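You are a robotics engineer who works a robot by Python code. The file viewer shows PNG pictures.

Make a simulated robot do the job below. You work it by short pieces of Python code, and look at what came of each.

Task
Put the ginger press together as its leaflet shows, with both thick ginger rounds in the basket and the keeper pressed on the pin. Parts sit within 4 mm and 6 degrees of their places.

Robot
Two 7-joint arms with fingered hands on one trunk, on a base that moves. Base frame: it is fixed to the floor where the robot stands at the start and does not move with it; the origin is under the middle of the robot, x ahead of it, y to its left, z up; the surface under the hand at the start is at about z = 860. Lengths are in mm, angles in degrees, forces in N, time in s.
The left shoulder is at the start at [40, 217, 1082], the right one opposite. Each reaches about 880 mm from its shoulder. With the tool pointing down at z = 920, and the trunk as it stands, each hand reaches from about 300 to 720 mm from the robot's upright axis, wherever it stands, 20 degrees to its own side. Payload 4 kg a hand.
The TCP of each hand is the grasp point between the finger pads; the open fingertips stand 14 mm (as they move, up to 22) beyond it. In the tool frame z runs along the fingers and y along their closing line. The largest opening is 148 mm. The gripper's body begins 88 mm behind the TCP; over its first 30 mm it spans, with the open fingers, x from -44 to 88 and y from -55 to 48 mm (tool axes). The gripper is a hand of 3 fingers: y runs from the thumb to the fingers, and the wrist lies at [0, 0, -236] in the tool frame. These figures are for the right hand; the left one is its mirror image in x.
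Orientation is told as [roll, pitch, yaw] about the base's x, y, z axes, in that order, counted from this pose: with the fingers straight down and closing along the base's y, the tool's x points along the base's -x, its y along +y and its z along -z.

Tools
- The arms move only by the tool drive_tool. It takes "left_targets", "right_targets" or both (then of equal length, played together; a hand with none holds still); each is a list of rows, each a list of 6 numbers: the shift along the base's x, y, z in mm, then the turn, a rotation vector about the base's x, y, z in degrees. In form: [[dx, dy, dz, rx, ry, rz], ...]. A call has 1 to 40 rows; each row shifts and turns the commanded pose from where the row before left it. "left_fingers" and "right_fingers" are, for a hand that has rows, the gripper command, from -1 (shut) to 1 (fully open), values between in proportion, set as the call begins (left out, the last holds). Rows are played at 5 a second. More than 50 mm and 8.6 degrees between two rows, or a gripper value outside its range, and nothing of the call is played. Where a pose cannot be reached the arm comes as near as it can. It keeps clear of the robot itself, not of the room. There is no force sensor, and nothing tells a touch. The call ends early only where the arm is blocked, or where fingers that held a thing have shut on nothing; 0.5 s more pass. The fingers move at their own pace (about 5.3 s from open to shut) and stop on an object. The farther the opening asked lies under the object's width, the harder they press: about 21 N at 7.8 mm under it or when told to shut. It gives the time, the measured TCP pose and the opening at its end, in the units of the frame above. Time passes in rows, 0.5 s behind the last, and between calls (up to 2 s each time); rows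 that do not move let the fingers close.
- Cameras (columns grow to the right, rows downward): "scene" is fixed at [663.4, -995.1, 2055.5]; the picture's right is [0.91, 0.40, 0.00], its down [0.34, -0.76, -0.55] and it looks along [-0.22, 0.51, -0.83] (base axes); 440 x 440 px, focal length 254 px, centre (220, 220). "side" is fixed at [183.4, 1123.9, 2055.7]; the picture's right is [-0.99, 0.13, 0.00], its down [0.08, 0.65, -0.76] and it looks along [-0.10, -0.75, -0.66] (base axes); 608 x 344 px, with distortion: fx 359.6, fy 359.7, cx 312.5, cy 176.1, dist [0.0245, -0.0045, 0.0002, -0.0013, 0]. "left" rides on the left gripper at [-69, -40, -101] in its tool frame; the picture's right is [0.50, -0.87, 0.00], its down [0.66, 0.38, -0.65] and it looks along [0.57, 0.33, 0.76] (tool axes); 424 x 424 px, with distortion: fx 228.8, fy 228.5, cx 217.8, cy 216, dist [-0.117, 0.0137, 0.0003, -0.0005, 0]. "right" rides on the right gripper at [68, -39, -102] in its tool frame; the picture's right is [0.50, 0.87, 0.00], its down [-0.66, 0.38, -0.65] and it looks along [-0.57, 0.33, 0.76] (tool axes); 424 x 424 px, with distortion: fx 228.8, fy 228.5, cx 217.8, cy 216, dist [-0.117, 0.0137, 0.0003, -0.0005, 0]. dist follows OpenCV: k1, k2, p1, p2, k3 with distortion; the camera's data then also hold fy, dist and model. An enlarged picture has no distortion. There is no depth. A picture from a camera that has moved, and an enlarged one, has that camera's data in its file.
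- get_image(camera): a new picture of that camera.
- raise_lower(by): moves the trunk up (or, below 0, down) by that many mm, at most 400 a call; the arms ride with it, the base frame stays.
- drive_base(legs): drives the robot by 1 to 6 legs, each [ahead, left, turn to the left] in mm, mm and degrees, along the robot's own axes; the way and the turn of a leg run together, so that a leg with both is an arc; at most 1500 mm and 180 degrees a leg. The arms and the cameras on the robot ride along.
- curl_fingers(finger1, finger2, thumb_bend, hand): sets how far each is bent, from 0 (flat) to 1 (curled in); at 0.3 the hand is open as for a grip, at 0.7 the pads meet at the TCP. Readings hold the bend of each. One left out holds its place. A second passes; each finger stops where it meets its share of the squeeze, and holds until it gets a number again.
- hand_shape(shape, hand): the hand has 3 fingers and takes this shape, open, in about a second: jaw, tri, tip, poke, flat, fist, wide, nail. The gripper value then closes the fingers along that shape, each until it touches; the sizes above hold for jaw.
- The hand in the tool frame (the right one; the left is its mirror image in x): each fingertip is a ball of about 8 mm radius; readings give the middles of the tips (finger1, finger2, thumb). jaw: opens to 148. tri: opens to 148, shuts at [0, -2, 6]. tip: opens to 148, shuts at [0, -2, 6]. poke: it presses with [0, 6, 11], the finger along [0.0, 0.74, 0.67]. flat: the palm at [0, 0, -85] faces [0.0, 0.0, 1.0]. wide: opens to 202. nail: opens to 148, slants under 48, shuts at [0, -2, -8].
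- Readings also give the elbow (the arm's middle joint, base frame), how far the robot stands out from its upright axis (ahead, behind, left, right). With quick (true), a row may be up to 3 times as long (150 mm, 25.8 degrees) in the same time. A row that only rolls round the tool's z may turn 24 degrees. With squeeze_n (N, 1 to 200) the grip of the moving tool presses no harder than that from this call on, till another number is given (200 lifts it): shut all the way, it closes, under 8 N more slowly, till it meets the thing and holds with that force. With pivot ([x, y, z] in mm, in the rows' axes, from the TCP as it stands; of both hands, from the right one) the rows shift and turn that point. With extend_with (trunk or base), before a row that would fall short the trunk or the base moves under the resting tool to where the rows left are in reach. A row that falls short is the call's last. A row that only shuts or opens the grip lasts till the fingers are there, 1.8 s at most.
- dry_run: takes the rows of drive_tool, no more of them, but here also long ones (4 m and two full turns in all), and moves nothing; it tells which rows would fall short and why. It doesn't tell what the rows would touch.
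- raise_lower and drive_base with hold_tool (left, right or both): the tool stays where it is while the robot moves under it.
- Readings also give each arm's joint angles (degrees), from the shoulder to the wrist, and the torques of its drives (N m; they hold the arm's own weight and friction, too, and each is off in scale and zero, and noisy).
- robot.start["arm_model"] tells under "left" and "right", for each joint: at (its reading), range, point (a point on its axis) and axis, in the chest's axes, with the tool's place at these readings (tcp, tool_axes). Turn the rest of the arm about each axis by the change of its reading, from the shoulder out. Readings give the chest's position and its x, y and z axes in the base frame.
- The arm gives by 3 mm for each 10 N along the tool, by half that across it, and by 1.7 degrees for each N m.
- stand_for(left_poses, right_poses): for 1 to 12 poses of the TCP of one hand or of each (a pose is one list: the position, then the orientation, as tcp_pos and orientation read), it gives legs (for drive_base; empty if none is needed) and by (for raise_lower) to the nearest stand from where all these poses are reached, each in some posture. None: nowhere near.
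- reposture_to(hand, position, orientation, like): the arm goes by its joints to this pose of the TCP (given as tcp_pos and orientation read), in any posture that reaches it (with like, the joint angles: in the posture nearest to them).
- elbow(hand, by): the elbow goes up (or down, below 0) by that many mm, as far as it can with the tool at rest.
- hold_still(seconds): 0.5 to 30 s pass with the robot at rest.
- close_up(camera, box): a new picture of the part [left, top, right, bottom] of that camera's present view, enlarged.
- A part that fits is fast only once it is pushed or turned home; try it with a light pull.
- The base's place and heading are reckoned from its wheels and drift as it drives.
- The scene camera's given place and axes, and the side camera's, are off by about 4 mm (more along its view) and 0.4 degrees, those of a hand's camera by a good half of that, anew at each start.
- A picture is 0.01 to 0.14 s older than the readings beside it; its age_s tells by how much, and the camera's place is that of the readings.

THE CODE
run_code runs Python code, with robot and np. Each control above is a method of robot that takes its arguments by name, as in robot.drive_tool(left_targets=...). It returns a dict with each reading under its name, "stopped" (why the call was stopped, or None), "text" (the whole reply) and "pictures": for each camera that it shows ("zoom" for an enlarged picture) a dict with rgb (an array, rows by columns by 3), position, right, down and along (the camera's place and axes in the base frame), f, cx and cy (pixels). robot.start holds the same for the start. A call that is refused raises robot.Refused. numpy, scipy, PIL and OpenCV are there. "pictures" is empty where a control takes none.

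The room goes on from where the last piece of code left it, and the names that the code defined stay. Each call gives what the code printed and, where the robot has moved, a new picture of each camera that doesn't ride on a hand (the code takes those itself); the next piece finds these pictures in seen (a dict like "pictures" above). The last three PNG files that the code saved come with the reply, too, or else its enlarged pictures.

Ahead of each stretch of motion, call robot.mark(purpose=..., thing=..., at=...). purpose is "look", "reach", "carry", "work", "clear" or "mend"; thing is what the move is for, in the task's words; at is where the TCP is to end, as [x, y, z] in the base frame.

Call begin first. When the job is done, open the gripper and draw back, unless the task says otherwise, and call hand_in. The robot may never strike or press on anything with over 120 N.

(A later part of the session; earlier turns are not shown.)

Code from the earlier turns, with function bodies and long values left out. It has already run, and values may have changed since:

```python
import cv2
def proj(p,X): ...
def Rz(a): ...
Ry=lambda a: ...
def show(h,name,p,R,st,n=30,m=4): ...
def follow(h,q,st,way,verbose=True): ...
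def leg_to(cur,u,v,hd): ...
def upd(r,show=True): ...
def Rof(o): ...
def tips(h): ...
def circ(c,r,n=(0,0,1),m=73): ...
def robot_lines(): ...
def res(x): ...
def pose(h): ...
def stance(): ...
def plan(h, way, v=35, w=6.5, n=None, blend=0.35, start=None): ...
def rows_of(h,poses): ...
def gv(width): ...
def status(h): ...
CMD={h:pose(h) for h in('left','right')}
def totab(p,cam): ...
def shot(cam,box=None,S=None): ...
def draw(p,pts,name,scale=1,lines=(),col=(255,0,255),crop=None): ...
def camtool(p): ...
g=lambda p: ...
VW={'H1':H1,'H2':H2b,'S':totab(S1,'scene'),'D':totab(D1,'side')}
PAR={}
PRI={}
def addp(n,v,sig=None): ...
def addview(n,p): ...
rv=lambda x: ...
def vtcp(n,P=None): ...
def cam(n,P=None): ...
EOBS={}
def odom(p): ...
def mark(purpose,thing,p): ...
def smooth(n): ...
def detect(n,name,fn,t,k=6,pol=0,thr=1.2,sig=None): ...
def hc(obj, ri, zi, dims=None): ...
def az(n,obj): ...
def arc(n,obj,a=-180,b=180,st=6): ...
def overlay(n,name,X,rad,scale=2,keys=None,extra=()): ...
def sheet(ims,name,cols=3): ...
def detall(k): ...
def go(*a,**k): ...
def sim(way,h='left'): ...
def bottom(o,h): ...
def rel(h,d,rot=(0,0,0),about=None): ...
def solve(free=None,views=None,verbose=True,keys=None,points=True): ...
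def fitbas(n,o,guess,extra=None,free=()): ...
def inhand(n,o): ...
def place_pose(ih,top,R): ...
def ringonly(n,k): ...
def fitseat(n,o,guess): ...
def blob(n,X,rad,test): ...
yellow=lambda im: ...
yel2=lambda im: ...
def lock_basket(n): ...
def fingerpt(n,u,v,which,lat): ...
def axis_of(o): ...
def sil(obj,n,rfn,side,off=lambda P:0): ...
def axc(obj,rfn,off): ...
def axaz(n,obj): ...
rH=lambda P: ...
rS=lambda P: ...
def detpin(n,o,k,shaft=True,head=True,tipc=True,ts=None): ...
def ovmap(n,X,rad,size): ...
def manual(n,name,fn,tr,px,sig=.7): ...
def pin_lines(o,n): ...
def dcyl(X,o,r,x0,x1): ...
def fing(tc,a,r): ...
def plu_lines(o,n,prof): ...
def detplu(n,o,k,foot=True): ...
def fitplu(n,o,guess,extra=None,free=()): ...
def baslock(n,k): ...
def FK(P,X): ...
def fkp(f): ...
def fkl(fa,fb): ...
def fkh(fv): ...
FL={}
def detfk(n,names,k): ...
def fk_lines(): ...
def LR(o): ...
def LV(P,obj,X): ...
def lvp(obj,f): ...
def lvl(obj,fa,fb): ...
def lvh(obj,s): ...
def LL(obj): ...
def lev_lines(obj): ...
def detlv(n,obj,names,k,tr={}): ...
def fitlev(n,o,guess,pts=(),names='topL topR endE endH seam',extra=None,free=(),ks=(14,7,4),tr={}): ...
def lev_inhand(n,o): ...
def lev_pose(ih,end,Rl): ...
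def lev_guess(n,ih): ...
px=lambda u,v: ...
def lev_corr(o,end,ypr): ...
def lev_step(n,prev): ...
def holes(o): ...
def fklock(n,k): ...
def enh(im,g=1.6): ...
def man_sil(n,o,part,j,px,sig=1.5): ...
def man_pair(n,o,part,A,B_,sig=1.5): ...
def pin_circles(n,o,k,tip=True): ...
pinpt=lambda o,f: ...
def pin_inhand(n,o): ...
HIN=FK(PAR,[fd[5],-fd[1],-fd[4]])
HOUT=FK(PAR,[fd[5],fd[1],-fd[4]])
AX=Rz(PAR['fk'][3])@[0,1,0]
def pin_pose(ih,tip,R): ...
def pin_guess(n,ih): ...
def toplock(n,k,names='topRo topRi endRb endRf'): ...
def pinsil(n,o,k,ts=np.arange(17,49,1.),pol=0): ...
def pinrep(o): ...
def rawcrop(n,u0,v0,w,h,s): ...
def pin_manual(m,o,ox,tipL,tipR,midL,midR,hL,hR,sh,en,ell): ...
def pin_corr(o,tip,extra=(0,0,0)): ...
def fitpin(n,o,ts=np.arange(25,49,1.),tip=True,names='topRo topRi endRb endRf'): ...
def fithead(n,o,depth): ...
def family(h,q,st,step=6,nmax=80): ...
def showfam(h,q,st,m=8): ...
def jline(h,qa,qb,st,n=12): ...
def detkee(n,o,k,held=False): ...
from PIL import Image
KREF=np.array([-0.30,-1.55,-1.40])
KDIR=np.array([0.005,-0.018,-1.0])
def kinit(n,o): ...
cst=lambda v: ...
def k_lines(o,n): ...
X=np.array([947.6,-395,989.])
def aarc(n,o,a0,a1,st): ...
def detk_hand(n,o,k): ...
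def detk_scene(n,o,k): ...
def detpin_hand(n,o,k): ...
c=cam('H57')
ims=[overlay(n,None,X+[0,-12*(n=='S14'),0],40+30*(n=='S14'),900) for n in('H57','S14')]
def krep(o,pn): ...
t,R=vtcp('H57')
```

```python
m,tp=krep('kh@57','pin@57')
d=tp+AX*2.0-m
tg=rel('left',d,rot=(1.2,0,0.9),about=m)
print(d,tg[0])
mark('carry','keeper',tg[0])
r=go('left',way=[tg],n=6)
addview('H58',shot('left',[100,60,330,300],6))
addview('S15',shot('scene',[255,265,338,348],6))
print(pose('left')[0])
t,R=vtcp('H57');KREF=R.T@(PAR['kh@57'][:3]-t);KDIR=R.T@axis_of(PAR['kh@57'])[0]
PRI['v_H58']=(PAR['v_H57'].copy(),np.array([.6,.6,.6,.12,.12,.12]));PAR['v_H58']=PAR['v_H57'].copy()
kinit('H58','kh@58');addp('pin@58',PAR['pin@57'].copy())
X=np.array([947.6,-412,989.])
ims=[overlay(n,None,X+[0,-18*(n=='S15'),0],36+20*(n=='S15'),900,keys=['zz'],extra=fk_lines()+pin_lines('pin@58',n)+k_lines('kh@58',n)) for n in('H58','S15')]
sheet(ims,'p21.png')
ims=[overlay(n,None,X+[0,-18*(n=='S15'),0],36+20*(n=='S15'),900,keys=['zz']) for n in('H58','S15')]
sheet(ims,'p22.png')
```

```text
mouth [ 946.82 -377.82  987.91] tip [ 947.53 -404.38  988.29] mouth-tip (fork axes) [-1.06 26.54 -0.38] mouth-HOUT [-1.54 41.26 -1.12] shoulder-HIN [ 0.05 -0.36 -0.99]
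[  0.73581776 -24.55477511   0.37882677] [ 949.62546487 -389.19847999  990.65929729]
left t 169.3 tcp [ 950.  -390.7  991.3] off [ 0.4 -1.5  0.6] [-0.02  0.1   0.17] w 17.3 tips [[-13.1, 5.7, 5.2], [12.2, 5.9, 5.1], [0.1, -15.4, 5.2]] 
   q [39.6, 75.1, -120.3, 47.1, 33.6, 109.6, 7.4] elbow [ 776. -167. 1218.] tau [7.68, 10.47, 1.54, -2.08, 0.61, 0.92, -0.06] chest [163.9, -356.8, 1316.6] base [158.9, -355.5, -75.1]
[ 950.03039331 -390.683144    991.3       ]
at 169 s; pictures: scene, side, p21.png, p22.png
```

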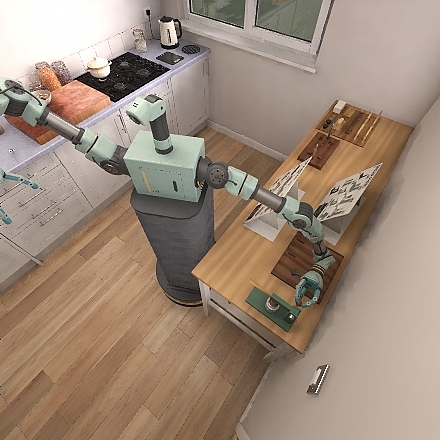

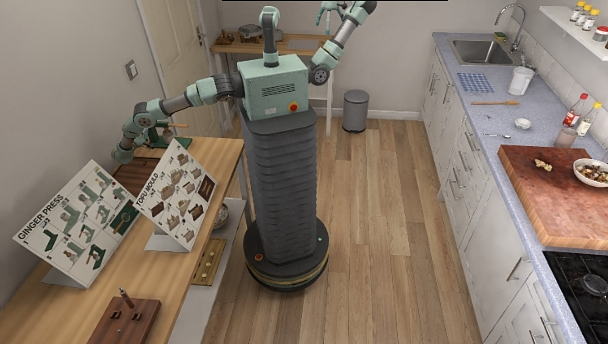

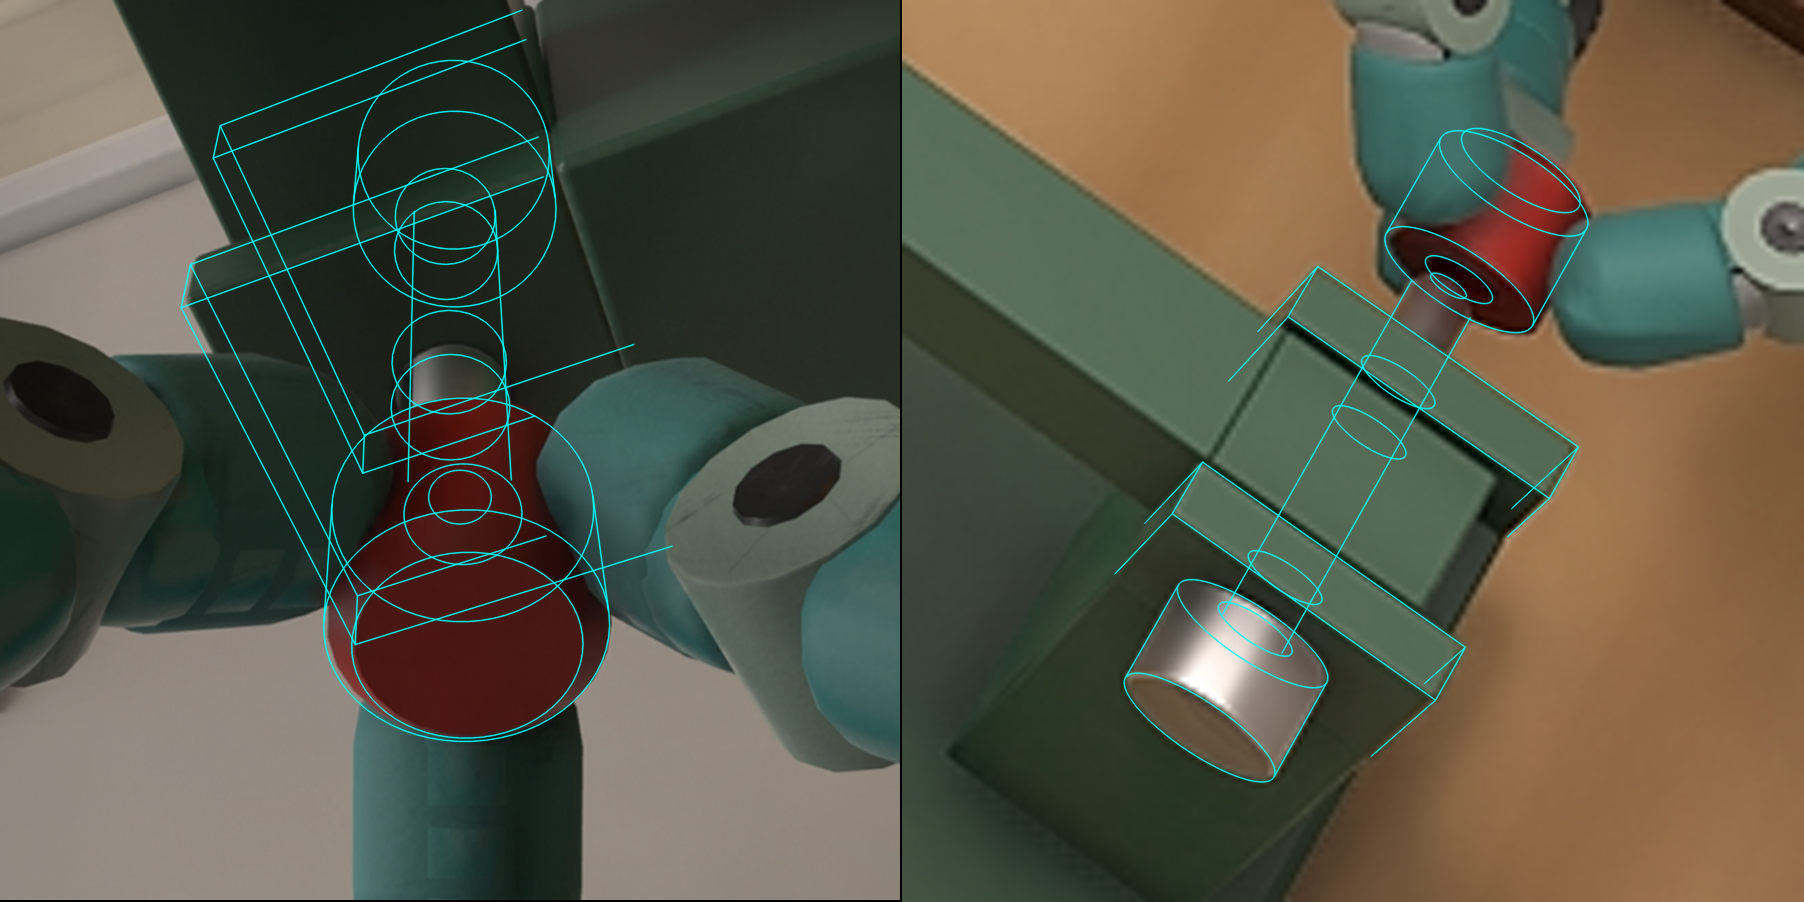

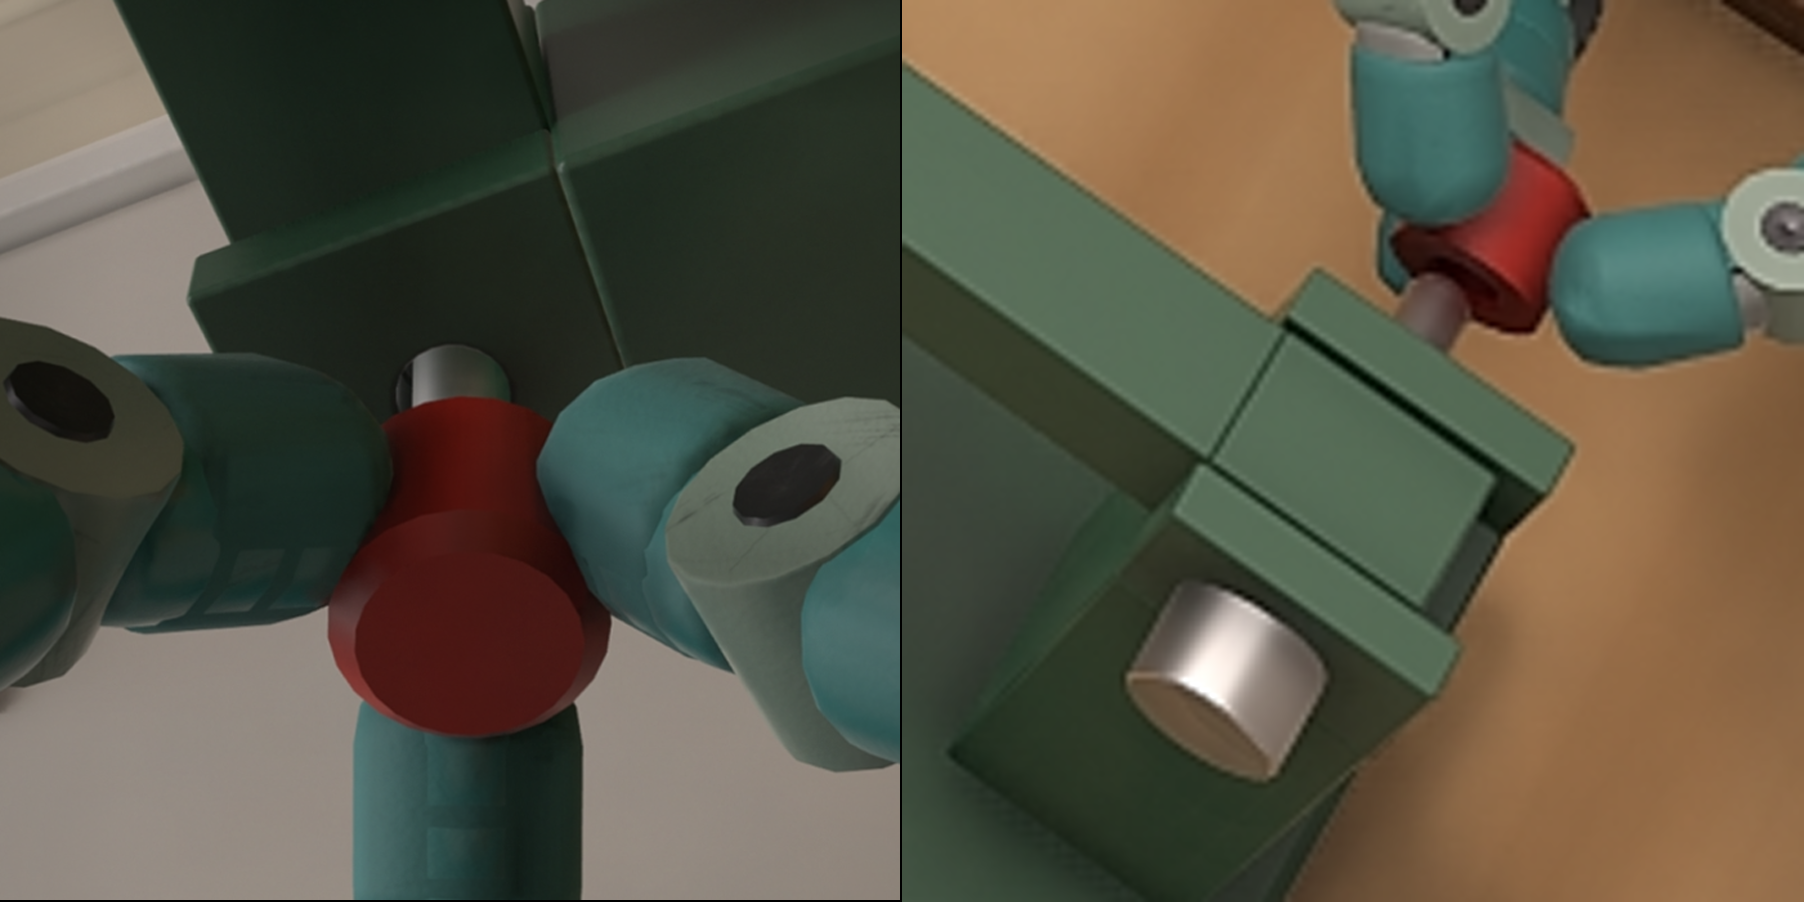

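```python
def fit_kp(hn,sn,o,pn,ks=(6,4,3),shaft=np.arange(38.5,42,.5),mouth=True,hole=True):
    for k in ks:
        detect(hn,'fk_topLo',FL['topLo'],np.linspace(.03,.97,60),k,thr=.7)
        if (hn,'fk_topLo') in EOBS:
            fn,t,uv,nr,s=EOBS[(hn,'fk_topLo')];m=fn(PAR,t)[:,0]<936;EOBS[(hn,'fk_topLo')]=(fn,t[m],uv[m],nr[m],s)
        if hole:
            T_=np.arange(0,360,6.);uv=proj(cam(hn),FL['holeLo'](PAR,T_));c0=proj(cam(hn),HOUT);detect(hn,'fk_holeLo',FL['holeLo'],T_[uv[:,1]<c0[1]-10],min(k,4),thr=.6)
        if len(shaft):pinsil(hn,pn,min(k,4),shaft)
        detk_hand(hn,o,k)
        kk=min(k,3)
        if mouth: detect(sn,'kh_m',axc(o,cst(9.98),cst(-15.96)),np.r_[aarc(sn,o,90,140,5),aarc(sn,o,225,271,5)],kk,thr=.6)
        detect(sn,'kh_ch',axc(o,cst(9.98),cst(-1.)),aarc(sn,o,-10,11,4),kk,thr=.6)
        for sd in(1,-1): detect(sn,f'pin_h{sd}',sil(pn,sn,rH,sd),np.arange(-12,-1,1.),kk,thr=.8)
        detect(sn,'pin_hb',axc(pn,rH,lambda P:-P['pin_d'][1]),aarc(sn,pn,100,261,8),kk)
        detect(sn,'pin_hf',axc(pn,rH,cst(0.)),aarc(sn,pn,-80,81,8),kk)
        solve(free=['v_'+hn,o,pn],views=[hn,sn],verbose=(k==ks[-1]))
    krep(o,pn);t,R=vtcp(hn);print('in hand',(R.T@(PAR[o][:3]-t)).round(2),(R.T@axis_of(PAR[o])[0]).round(3))
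PRI['pin@58']=(PAR['pin@57'].copy(),np.array([.1,1,.1,.15,.2]))
fit_kp('H58','S15','kh@58','pin@58')
ims=[overlay(n,None,X+[0,-18*(n=='S15'),0],30+20*(n=='S15'),900) for n in('H58','S15')]
sheet(ims,'p23.png')
```

```text
cost 62.9 253
v_H58 [-0.48  1.66 -1.35  0.09  0.08  0.04] +- [0.13 0.24 0.09 0.12 0.11 0.12]
kh@58 [ 948.59 -386.54  988.54   89.47    0.83] +- [0.13 0.21 0.1  0.22 0.3 ]
pin@58 [ 947.34 -456.76  988.04   89.91    0.34] +- [0.07 0.15 0.08 0.14 0.14]
mouth [ 948.45 -402.5   988.31] tip [ 947.42 -404.41  988.35] mouth-tip (fork axes) [ 1.    1.93 -0.05] mouth-HOUT [ 0.41 16.61 -0.72] shoulder-HIN [ 0.02 -0.4  -0.98]
in hand [-0.33 -1.69 -1.5 ] [ 0.016 -0.005 -1.   ]
at 169 s; pictures: p23.png
```

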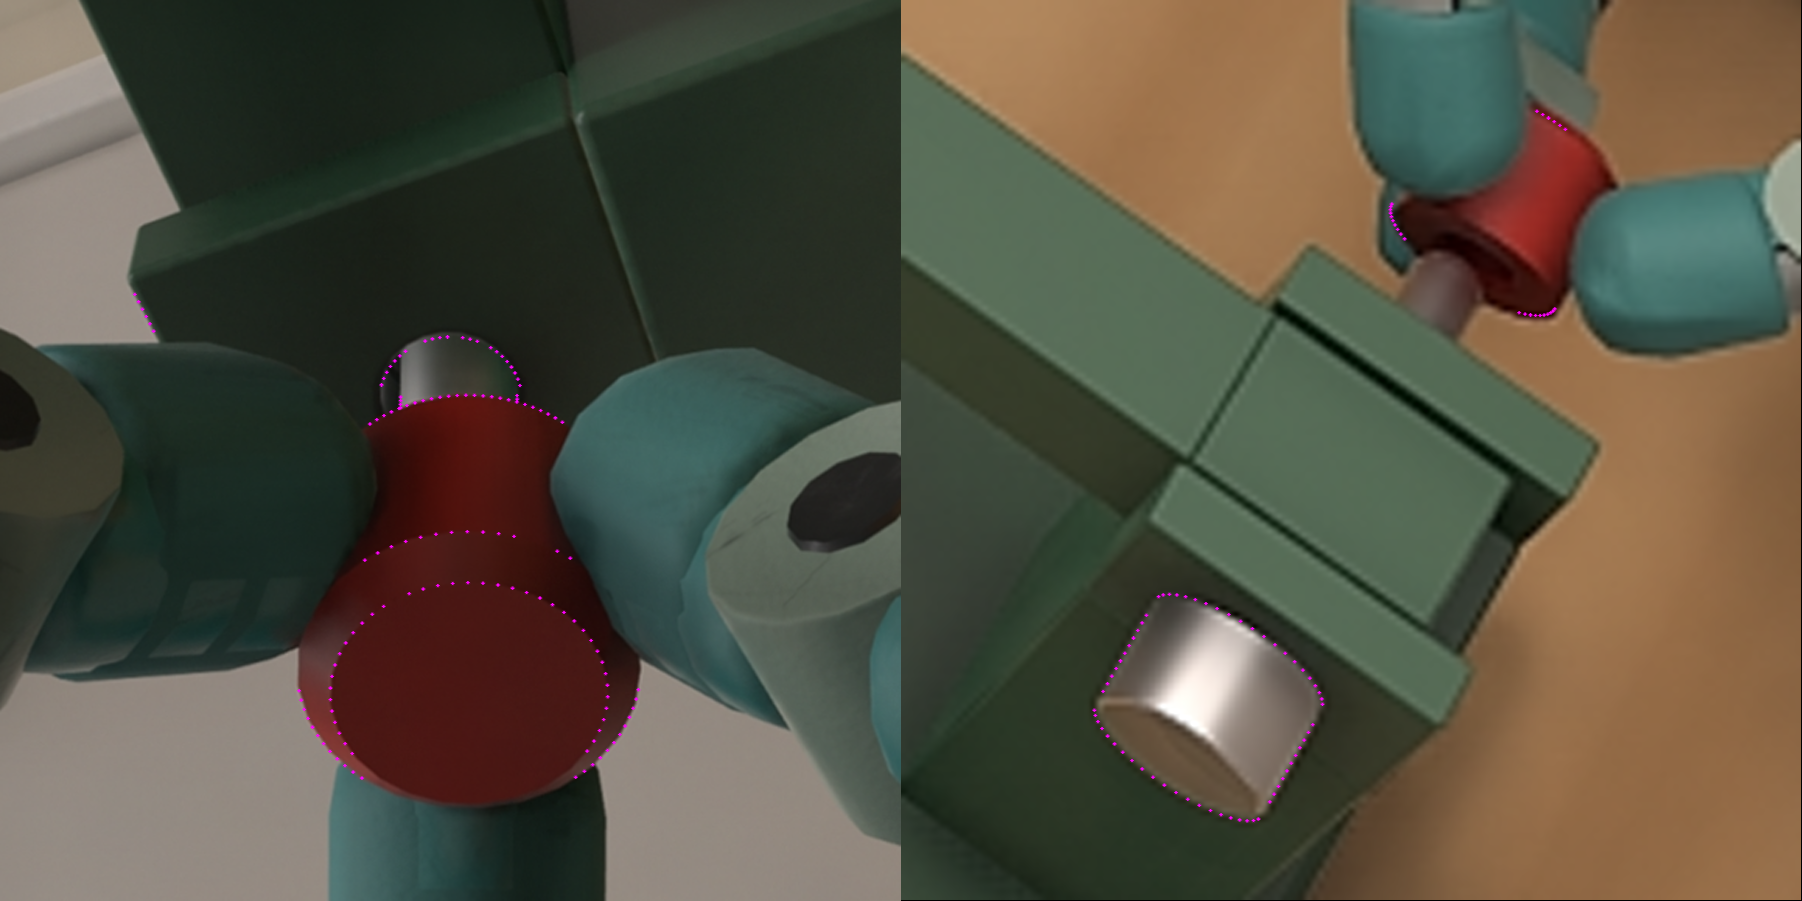

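```python
p0,R0_=CMD['left']
ps=[(p0+np.array([du,0,dz])-AX*s,R0_) for du,dz,s in[(-.6,-.05,.4),(-.9,-.1,1.0),(-.9,-.1,2.0),(-.9,-.1,3.2),(-.9,-.1,4.5),(-.9,-.1,5.8),(-.9,-.1,7.0)]]
mark('work','keeper',ps[-1][0])
r=go('left',poses=ps)
def look_k(hn,sn,o,pn,prevh,prevp,f,**kw):
    addview(hn,shot('left',[100,60,330,300],6));addview(sn,shot('scene',[255,265,338,348],6))
    PRI['v_'+hn]=(PAR['v_'+prevh].copy(),np.array([.6,.6,.6,.12,.12,.12]));PAR['v_'+hn]=PAR['v_'+prevh].copy()
    kinit(hn,o);addp(pn,PAR[prevp].copy(),[.3,5,.3,.5,.5])
    ims=[overlay(n,None,X+[0,-18*(n==sn),0],36+20*(n==sn),900,keys=['zz'],extra=pin_lines(pn,n)+k_lines(o,n)) for n in(hn,sn)]
    sheet(ims,f)
KREF=np.array([-0.45,-1.68,-1.7]);KDIR=np.array([0.013,-0.013,-1.0])
look_k('H59','S16','kh@59','pin@59','H58','pin@58','p24.png')
krep('kh@59','pin@59');
```

```text
left t 171.2 tcp [ 948.7 -396.3  989.7] off [ 0.  -0.1 -0.9] [-0.02  0.1   0.17] w 17.3 tips [[-13.1, 5.7, 5.2], [12.2, 5.9, 5.1], [0.1, -15.4, 5.2]] 
   q [40.4, 75.1, -120.0, 48.0, 33.8, 108.0, 7.8] elbow [ 774. -170. 1215.] tau [6.92, 9.73, 1.33, -1.43, 0.59, 0.99, 0.05] chest [163.9, -356.8, 1316.6] base [158.9, -355.5, -75.1]
mouth [ 947.1  -408.77  987.3 ] tip [ 947.42 -404.41  988.35] mouth-tip (fork axes) [-0.26 -4.36 -1.05] mouth-HOUT [-0.85 10.32 -1.72] shoulder-HIN [ 0.02 -0.4  -0.98]
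at 171 s; pictures: scene, side, p24.png
```

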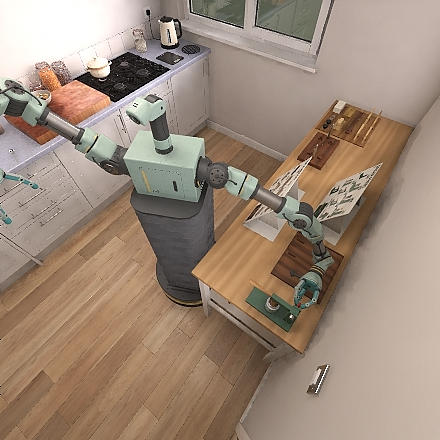

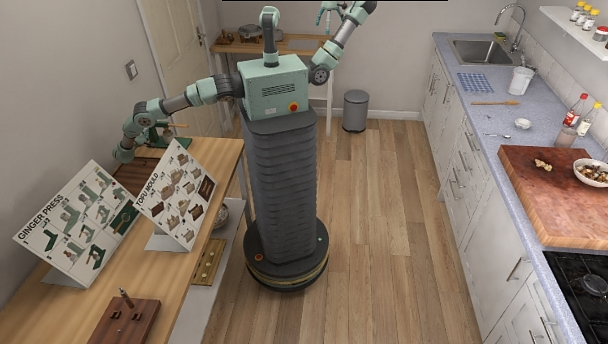

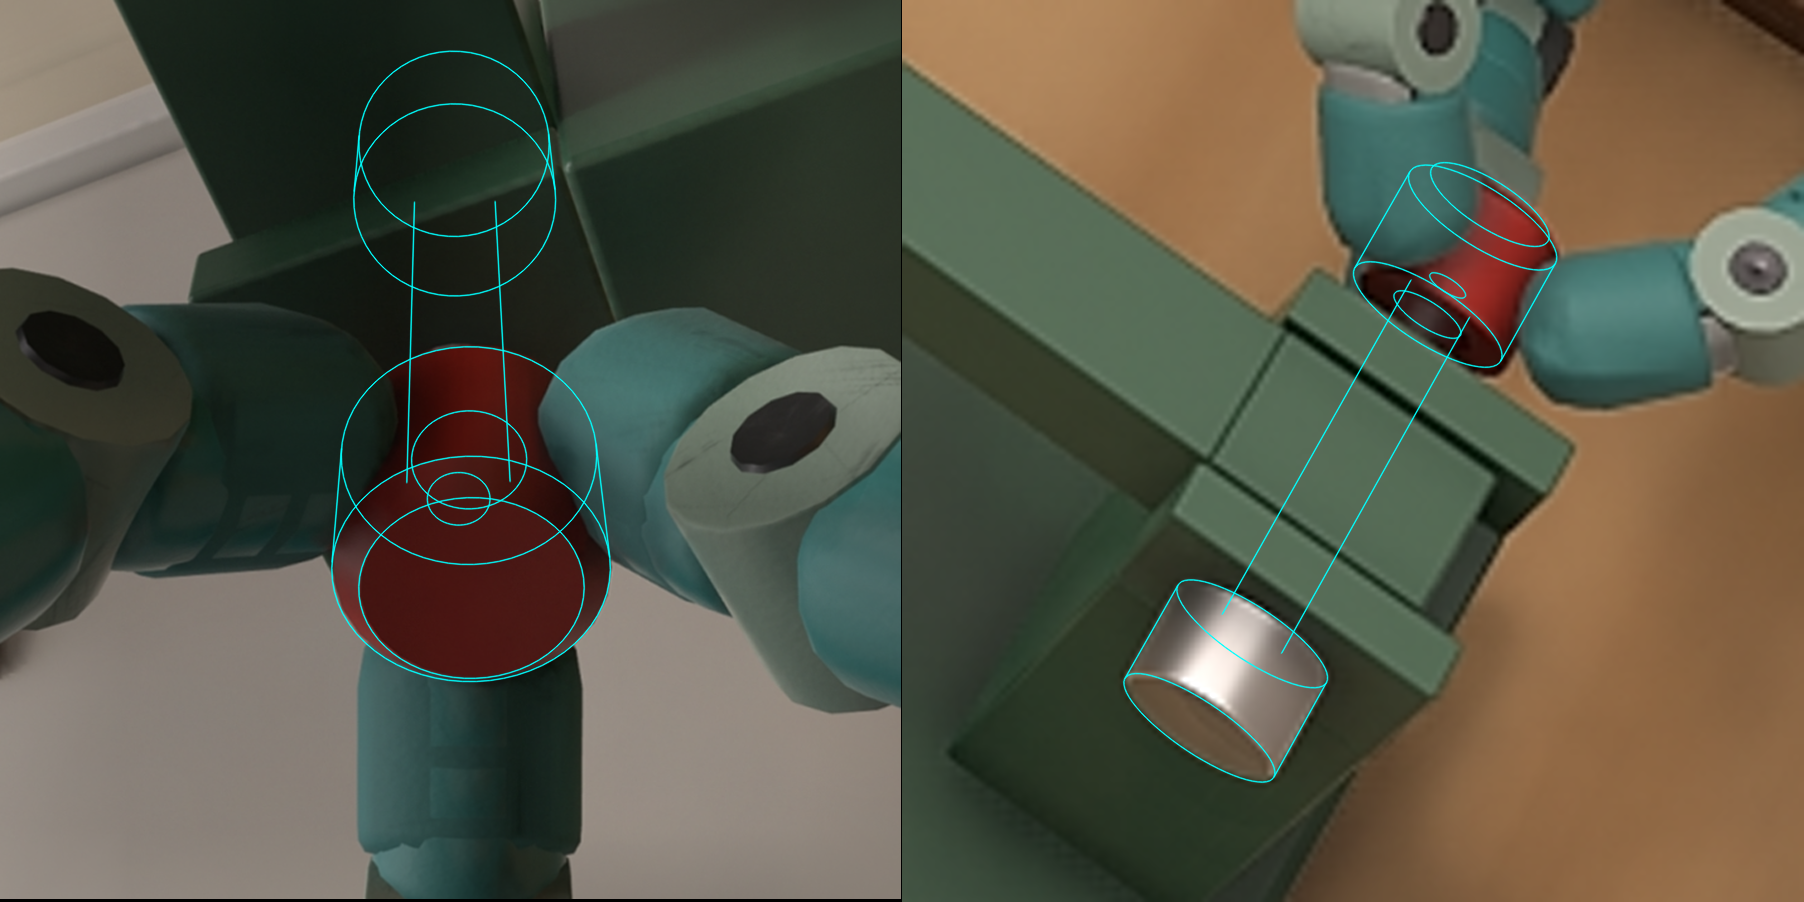

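```python
fit_kp('H59','S16','kh@59','pin@59',shaft=[],hole=False)
ims=[overlay(n,None,X+[0,-18*(n!='H59'),0],30+20*(n!='H59'),900,keys=['zz']) for n in('H59','S16')]
sheet(ims,'p25.png')
```

```text
cost 36.8 217
v_H59 [-0.67  2.38 -0.99  0.07  0.08  0.03] +- [0.42 0.31 0.56 0.12 0.12 0.12]
kh@59 [ 947.13 -392.36  987.79   89.43    0.92] +- [0.42 0.29 0.57 0.22 0.3 ]
pin@59 [ 947.33 -456.75  988.03   89.99    0.5 ] +- [0.11 0.18 0.3  0.47 0.47]
mouth [ 946.97 -408.32  987.53] tip [ 947.34 -404.4   988.49] mouth-tip (fork axes) [-0.32 -3.92 -0.96] mouth-HOUT [-0.99 10.77 -1.49] shoulder-HIN [ 0.01 -0.38 -0.99]
in hand [-0.3  -1.65 -1.42] [ 0.018 -0.004 -1.   ]
at 171 s; pictures: p25.png
```

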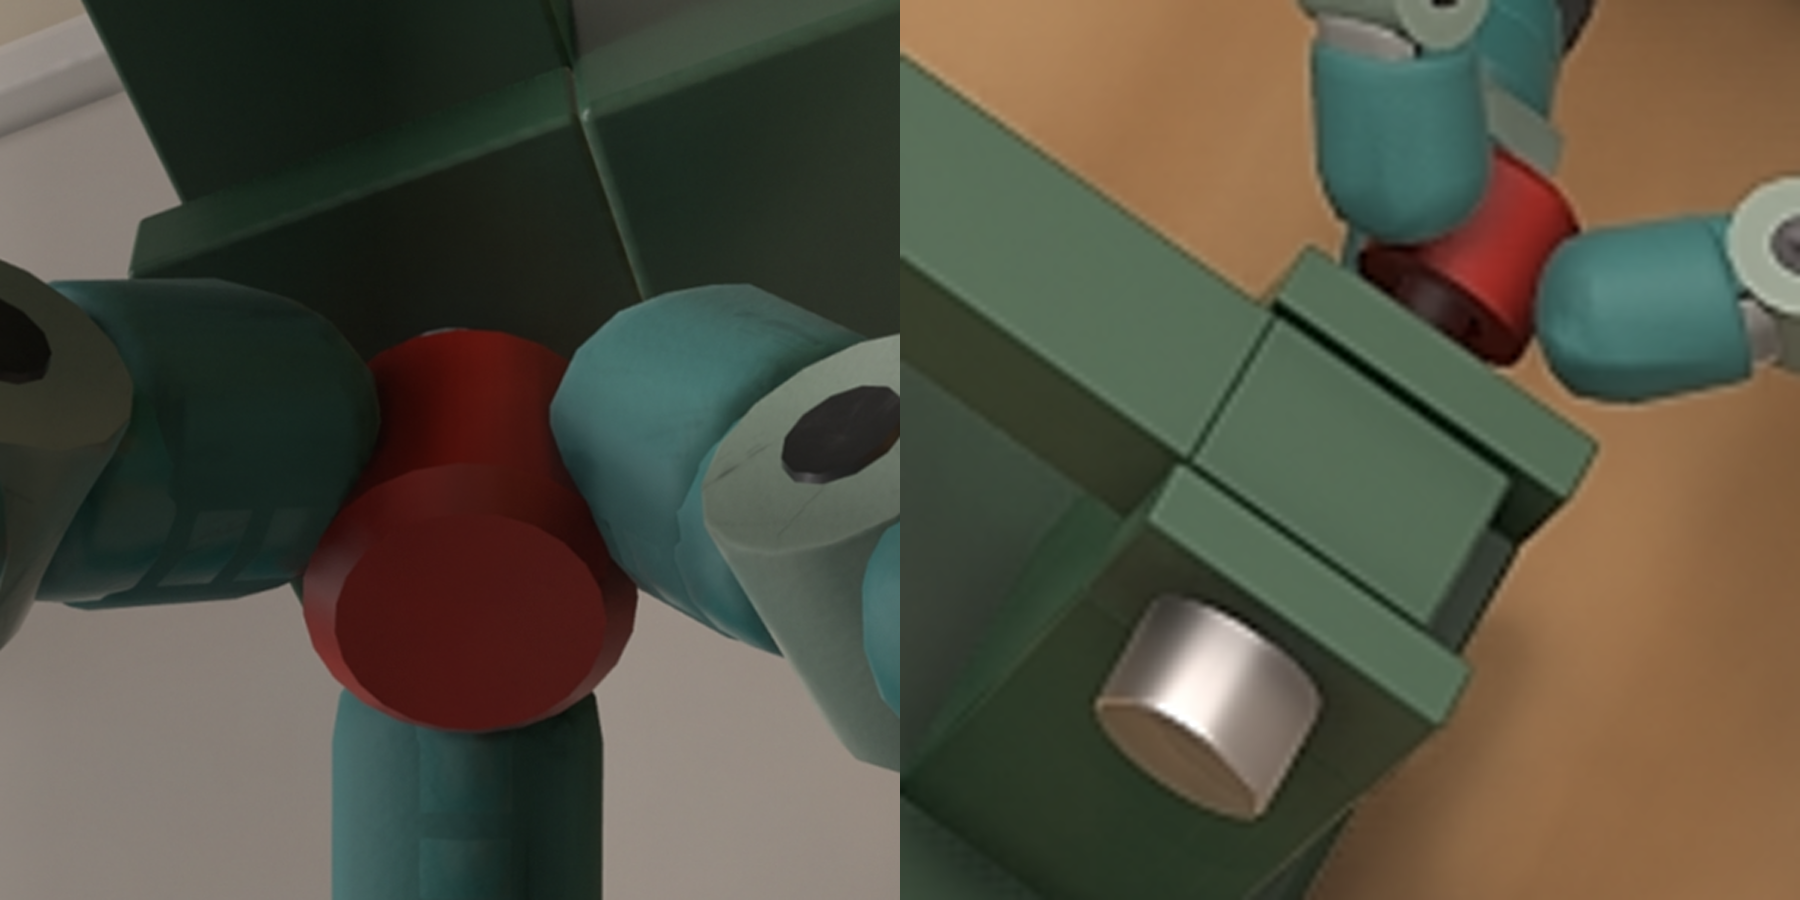

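```python
def rect(n,s=12):
    Rk=Rz(PAR['fk'][3]);uu,zz=np.meshgrid(np.arange(-30,5,1/s),np.arange(25,-45,-1/s));P=HOUT+np.stack([uu.ravel(),0*uu.ravel(),zz.ravel()],1)@Rk.T
    uv=proj(cam(n),P)-.5;return cv2.remap(VW[n]['rgb'],uv[:,0].reshape(uu.shape).astype('f'),uv[:,1].reshape(uu.shape).astype('f'),cv2.INTER_LINEAR)
def cheekshift(a,b,s=12):
    A,B=[cv2.GaussianBlur(rect(n).astype('f').mean(2),(0,0),1.5) for n in(a,b)];out=[]
    for (u,z) in[(-16,-13.5),(-16,16.8)]:
        x,y=int((u+30)*s),int((25-z)*s);w=30 if z<0 else 22;T=A[y-w:y+w,x-w:x+w];M=cv2.matchTemplate(B[y-w-24:y+w+24,x-w-24:x+w+24],T,cv2.TM_CCOEFF_NORMED);j,i=np.unravel_index(M.argmax(),M.shape);out.append(((i-24)/s,-(j-24)/s,M.max()))
    return np.round(out,2)
print(cheekshift('H57','H58'),cheekshift('H58','H59'))
sheet([np.clip(rect(n)*2.,0,255).astype('uint8') for n in('H57','H58','H59')],'p26.png')
```

```text
[[-0.67 -0.17  0.91]
 [-0.58  0.    0.96]] [[-0.25 -0.5   0.98]
 [-1.92 -1.17  0.87]]
at 171 s; pictures: p26.png
```

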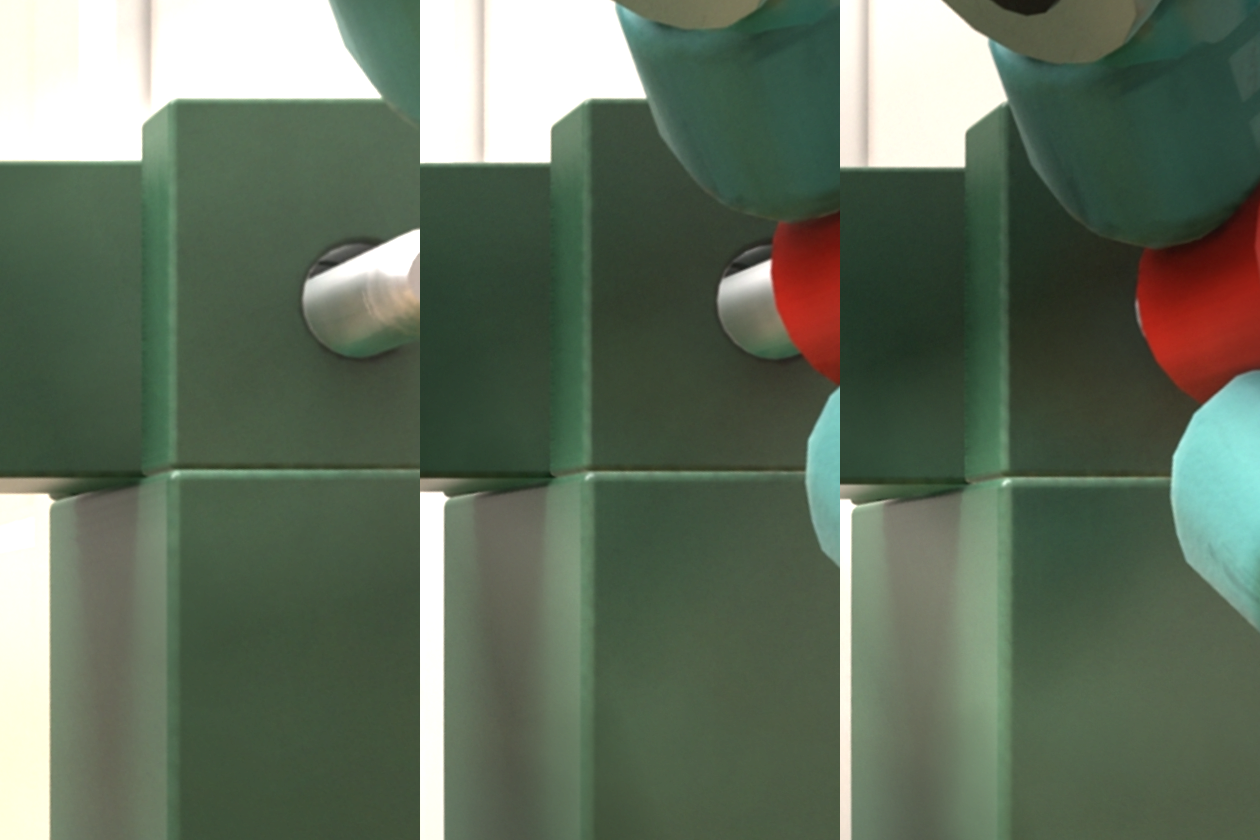

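```python
p0,R0_=CMD['left']
ps=[(p0+np.array([0,0,dz])-AX*s,R0_) for dz,s in[(.15,.8),(.3,2.0),(.3,3.4),(.3,4.8),(.3,6.2),(.3,7.5),(.3,8.5)]]
mark('work','keeper',ps[-1][0])
r=go('left',poses=ps)
PAR['v_H59'][:3]+=[.25,-.3,.5]
look_k('H60','S17','kh@60','pin@60','H59','pin@59','p27.png')
krep('kh@60','pin@60');
```

```text
left t 172.9 tcp [ 948.7 -403.4  991.2] off [0.2 1.3 0.3] [-0.02  0.1   0.17] w 17.3 tips [[-13.1, 5.7, 5.2], [12.2, 5.9, 5.1], [0.1, -15.4, 5.2]] 
   q [41.7, 75.3, -119.7, 49.4, 34.0, 105.8, 8.3] elbow [ 776. -170. 1219.] tau [7.84, 9.67, 1.4, -1.93, 0.5, 1.01, 0.05] chest [163.9, -356.8, 1316.6] base [158.9, -355.5, -75.1]
mouth [ 947.23 -416.07  988.92] tip [ 947.34 -404.4   988.49] mouth-tip (fork axes) [  0.05 -11.67   0.43] mouth-HOUT [-0.62  3.02 -0.1 ] shoulder-HIN [ 0.01 -0.38 -0.99]
at 173 s; pictures: scene, side, p27.png
```

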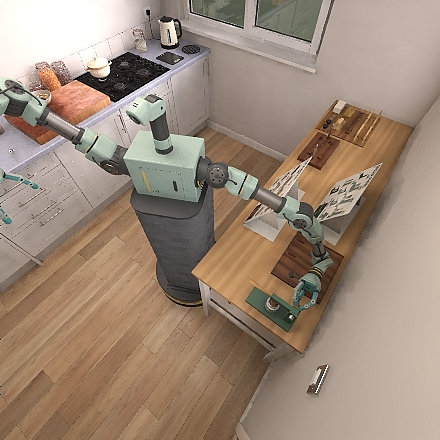

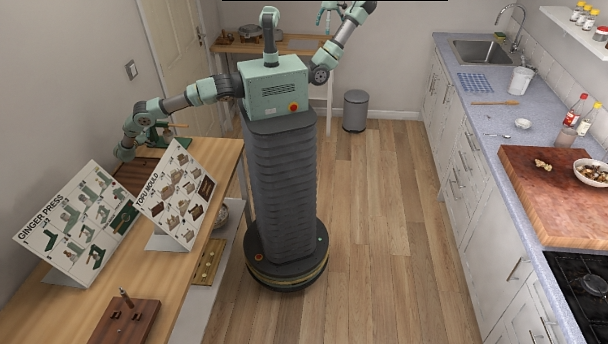

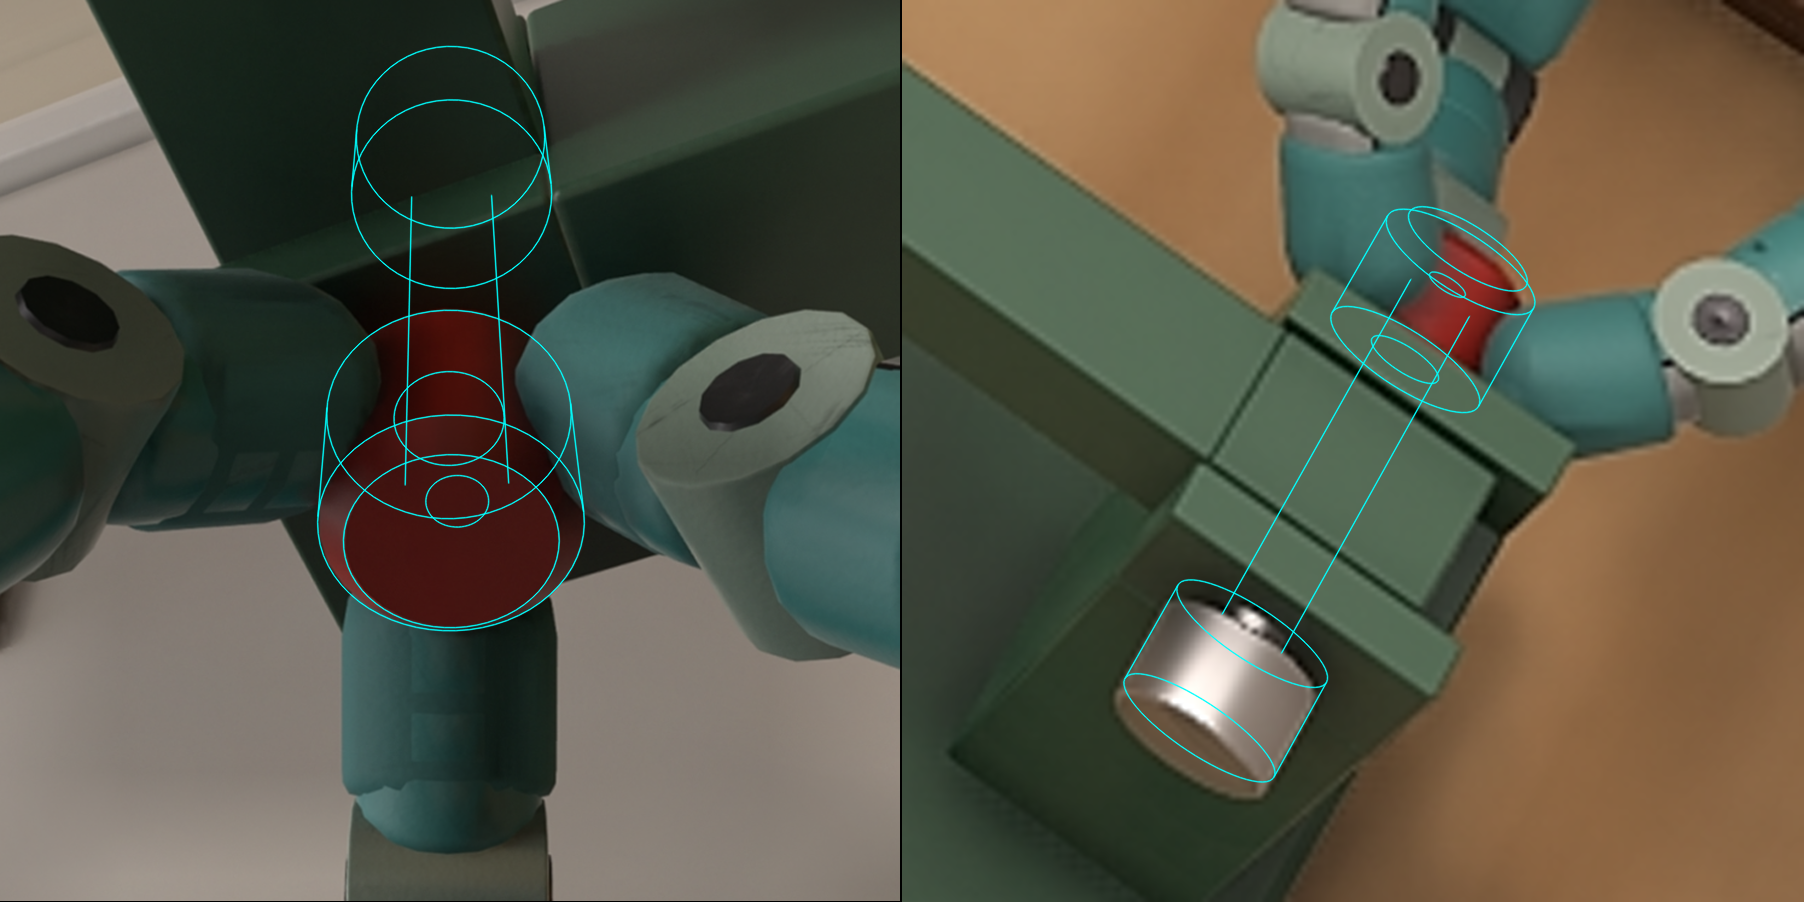

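```python
PAR['pin@60'][1]-=3
fit_kp('H60','S17','kh@60','pin@60',shaft=[],hole=False)
print(cheekshift('H57','H60'))
ims=[overlay(n,None,X+[0,-18*(n!='H60'),0],30+20*(n!='H60'),900) for n in('H60','S17')]
sheet(ims,'p28.png')
```

```text
cost 31.9 211
v_H60 [-0.58  1.34 -0.73  0.06  0.08  0.03] +- [0.46 0.3  0.56 0.12 0.12 0.12]
kh@60 [ 947.33 -401.15  988.79   89.37    0.72] +- [0.46 0.27 0.57 0.22 0.3 ]
pin@60 [ 947.26 -459.5   988.02   90.03    0.62] +- [0.11 0.18 0.3  0.47 0.47]
mouth [ 947.15 -417.11  988.59] tip [ 947.24 -407.16  988.59] mouth-tip (fork axes) [ 0.04 -9.95  0.  ] mouth-HOUT [-0.69  1.98 -0.44] shoulder-HIN [-0.02 -3.14 -1.01]
in hand [-0.28 -1.65 -1.41] [ 0.018 -0.006 -1.   ]
[[-0.58  0.17  0.74]
 [ 1.92  1.08  0.84]]
at 173 s; pictures: p28.png
```

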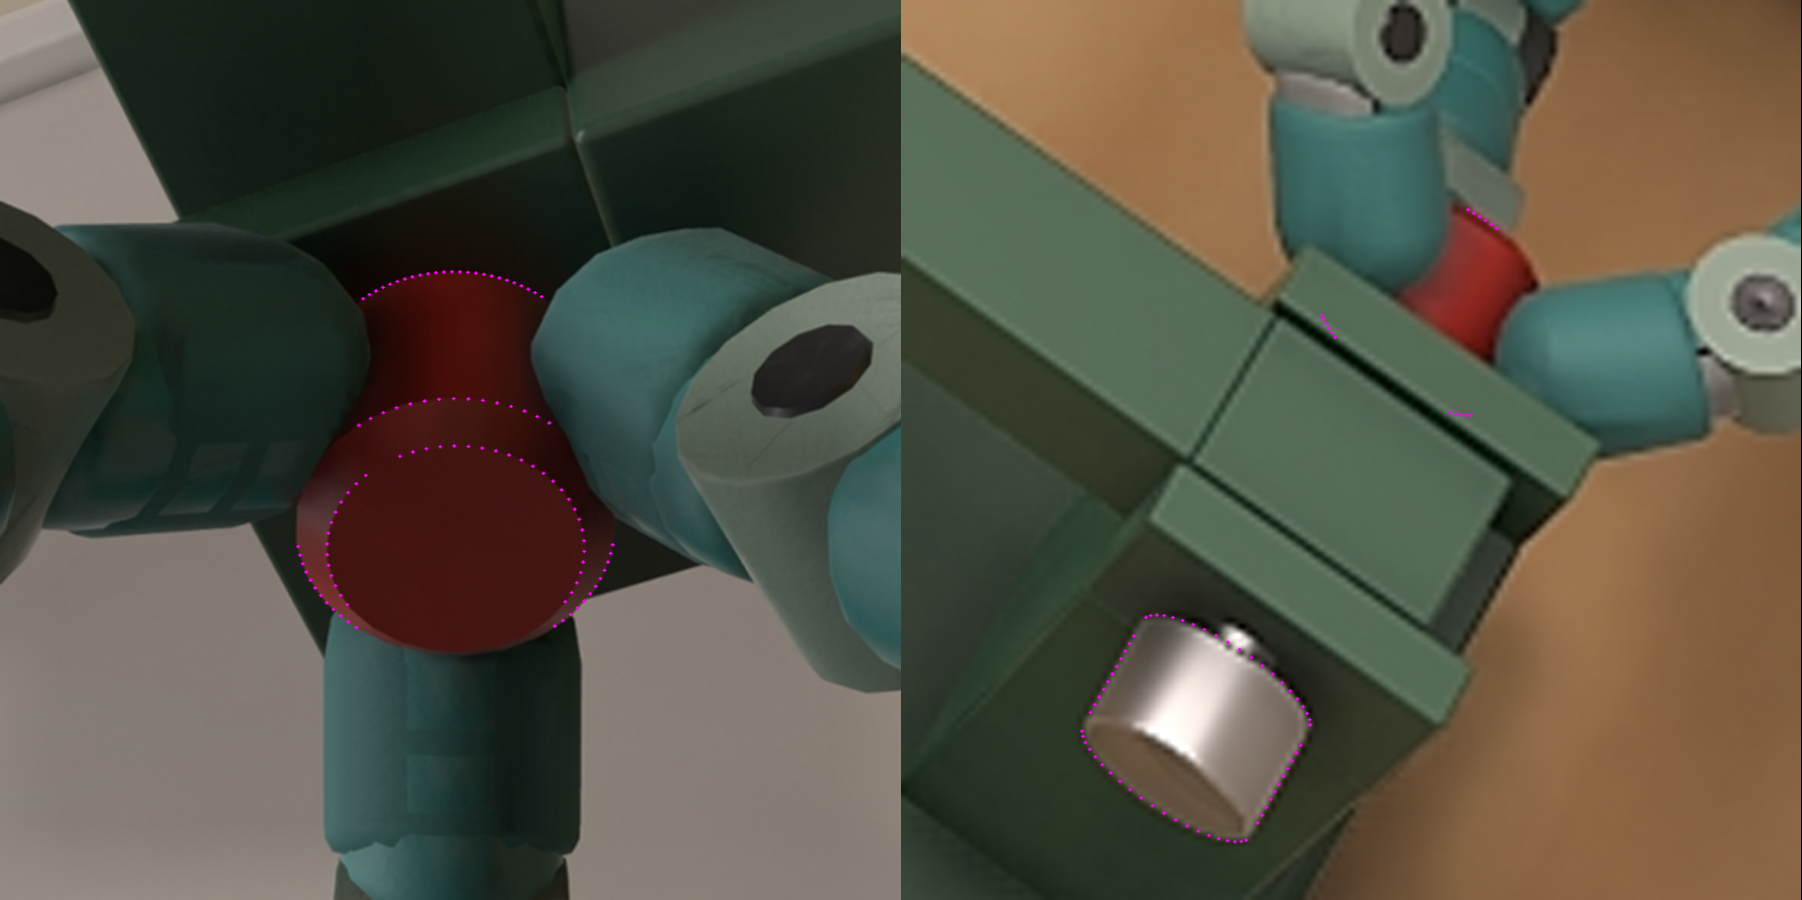

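```python
pr=shot('right',[0,0,424,424],3)
Image.fromarray(pr['rgb']).save('p29.png')
a=shot('side',[290,0,390,60],6)['rgb'];b=shot('scene',[0,150,70,240],6)['rgb']
sheet([cv2.resize(a,None,fx=1.5,fy=1.5),cv2.resize(b,None,fx=1.5,fy=1.5)],'p30.png')
print([ (n,VW[n].keys()) for n in ['H57']])
print(list(VW.keys()))
```

```text
[('H57', dict_keys(['position', 'right', 'down', 'along', 'f', 'cx', 'cy', 'rgb', 'raw', 'cam', 'tcp', 'tips', 'tcp2']))]
['H1', 'H2', 'S', 'D', 'H3', 'H4', 'H5', 'H6', 'H7', 'H8', 'H9', 'S2', 'D2', 'H10', 'H11', 'H12', 'H13', 'D3', 'H14', 'Sw', 'Dw', 'H15', 'H16', 'H17', 'H18', 'S3', 'H19', 'S4', 'H20', 'H21', 'H22', 'D4', 'H23', 'S5', 'D5', 'H24', 'D6', 'H25', 'H26', 'S6', 'H27', 'H28', 'D7', 'S7', 'H29', 'H30', 'R0', 'H31', 'H32', 'H33', 'S8', 'H34', 'H35', 'S9', 'D9', 'H36', 'D10', 'H37', 'D11', 'H38', 'H39', 'H40', 'H41', 'S10', 'D12', 'H42', 'D13', 'H43', 'H44', 'D14', 'S11', 'H45', 'D15', 'S12', 'H45b', 'H46', 'D16', 'H47', 'D17', 'H48', 'D18', 'H49', 'D19', 'H50', 'H51', 'D20', 'H52', 'H53', 'D21', 'H54', 'S13', 'H55', 'H56', 'D22', 'H57', 'S14', 'D23', 'H58', 'S15', 'H59', 'S16', 'H60', 'S17']
at 173 s; pictures: p29.png, p30.png
```

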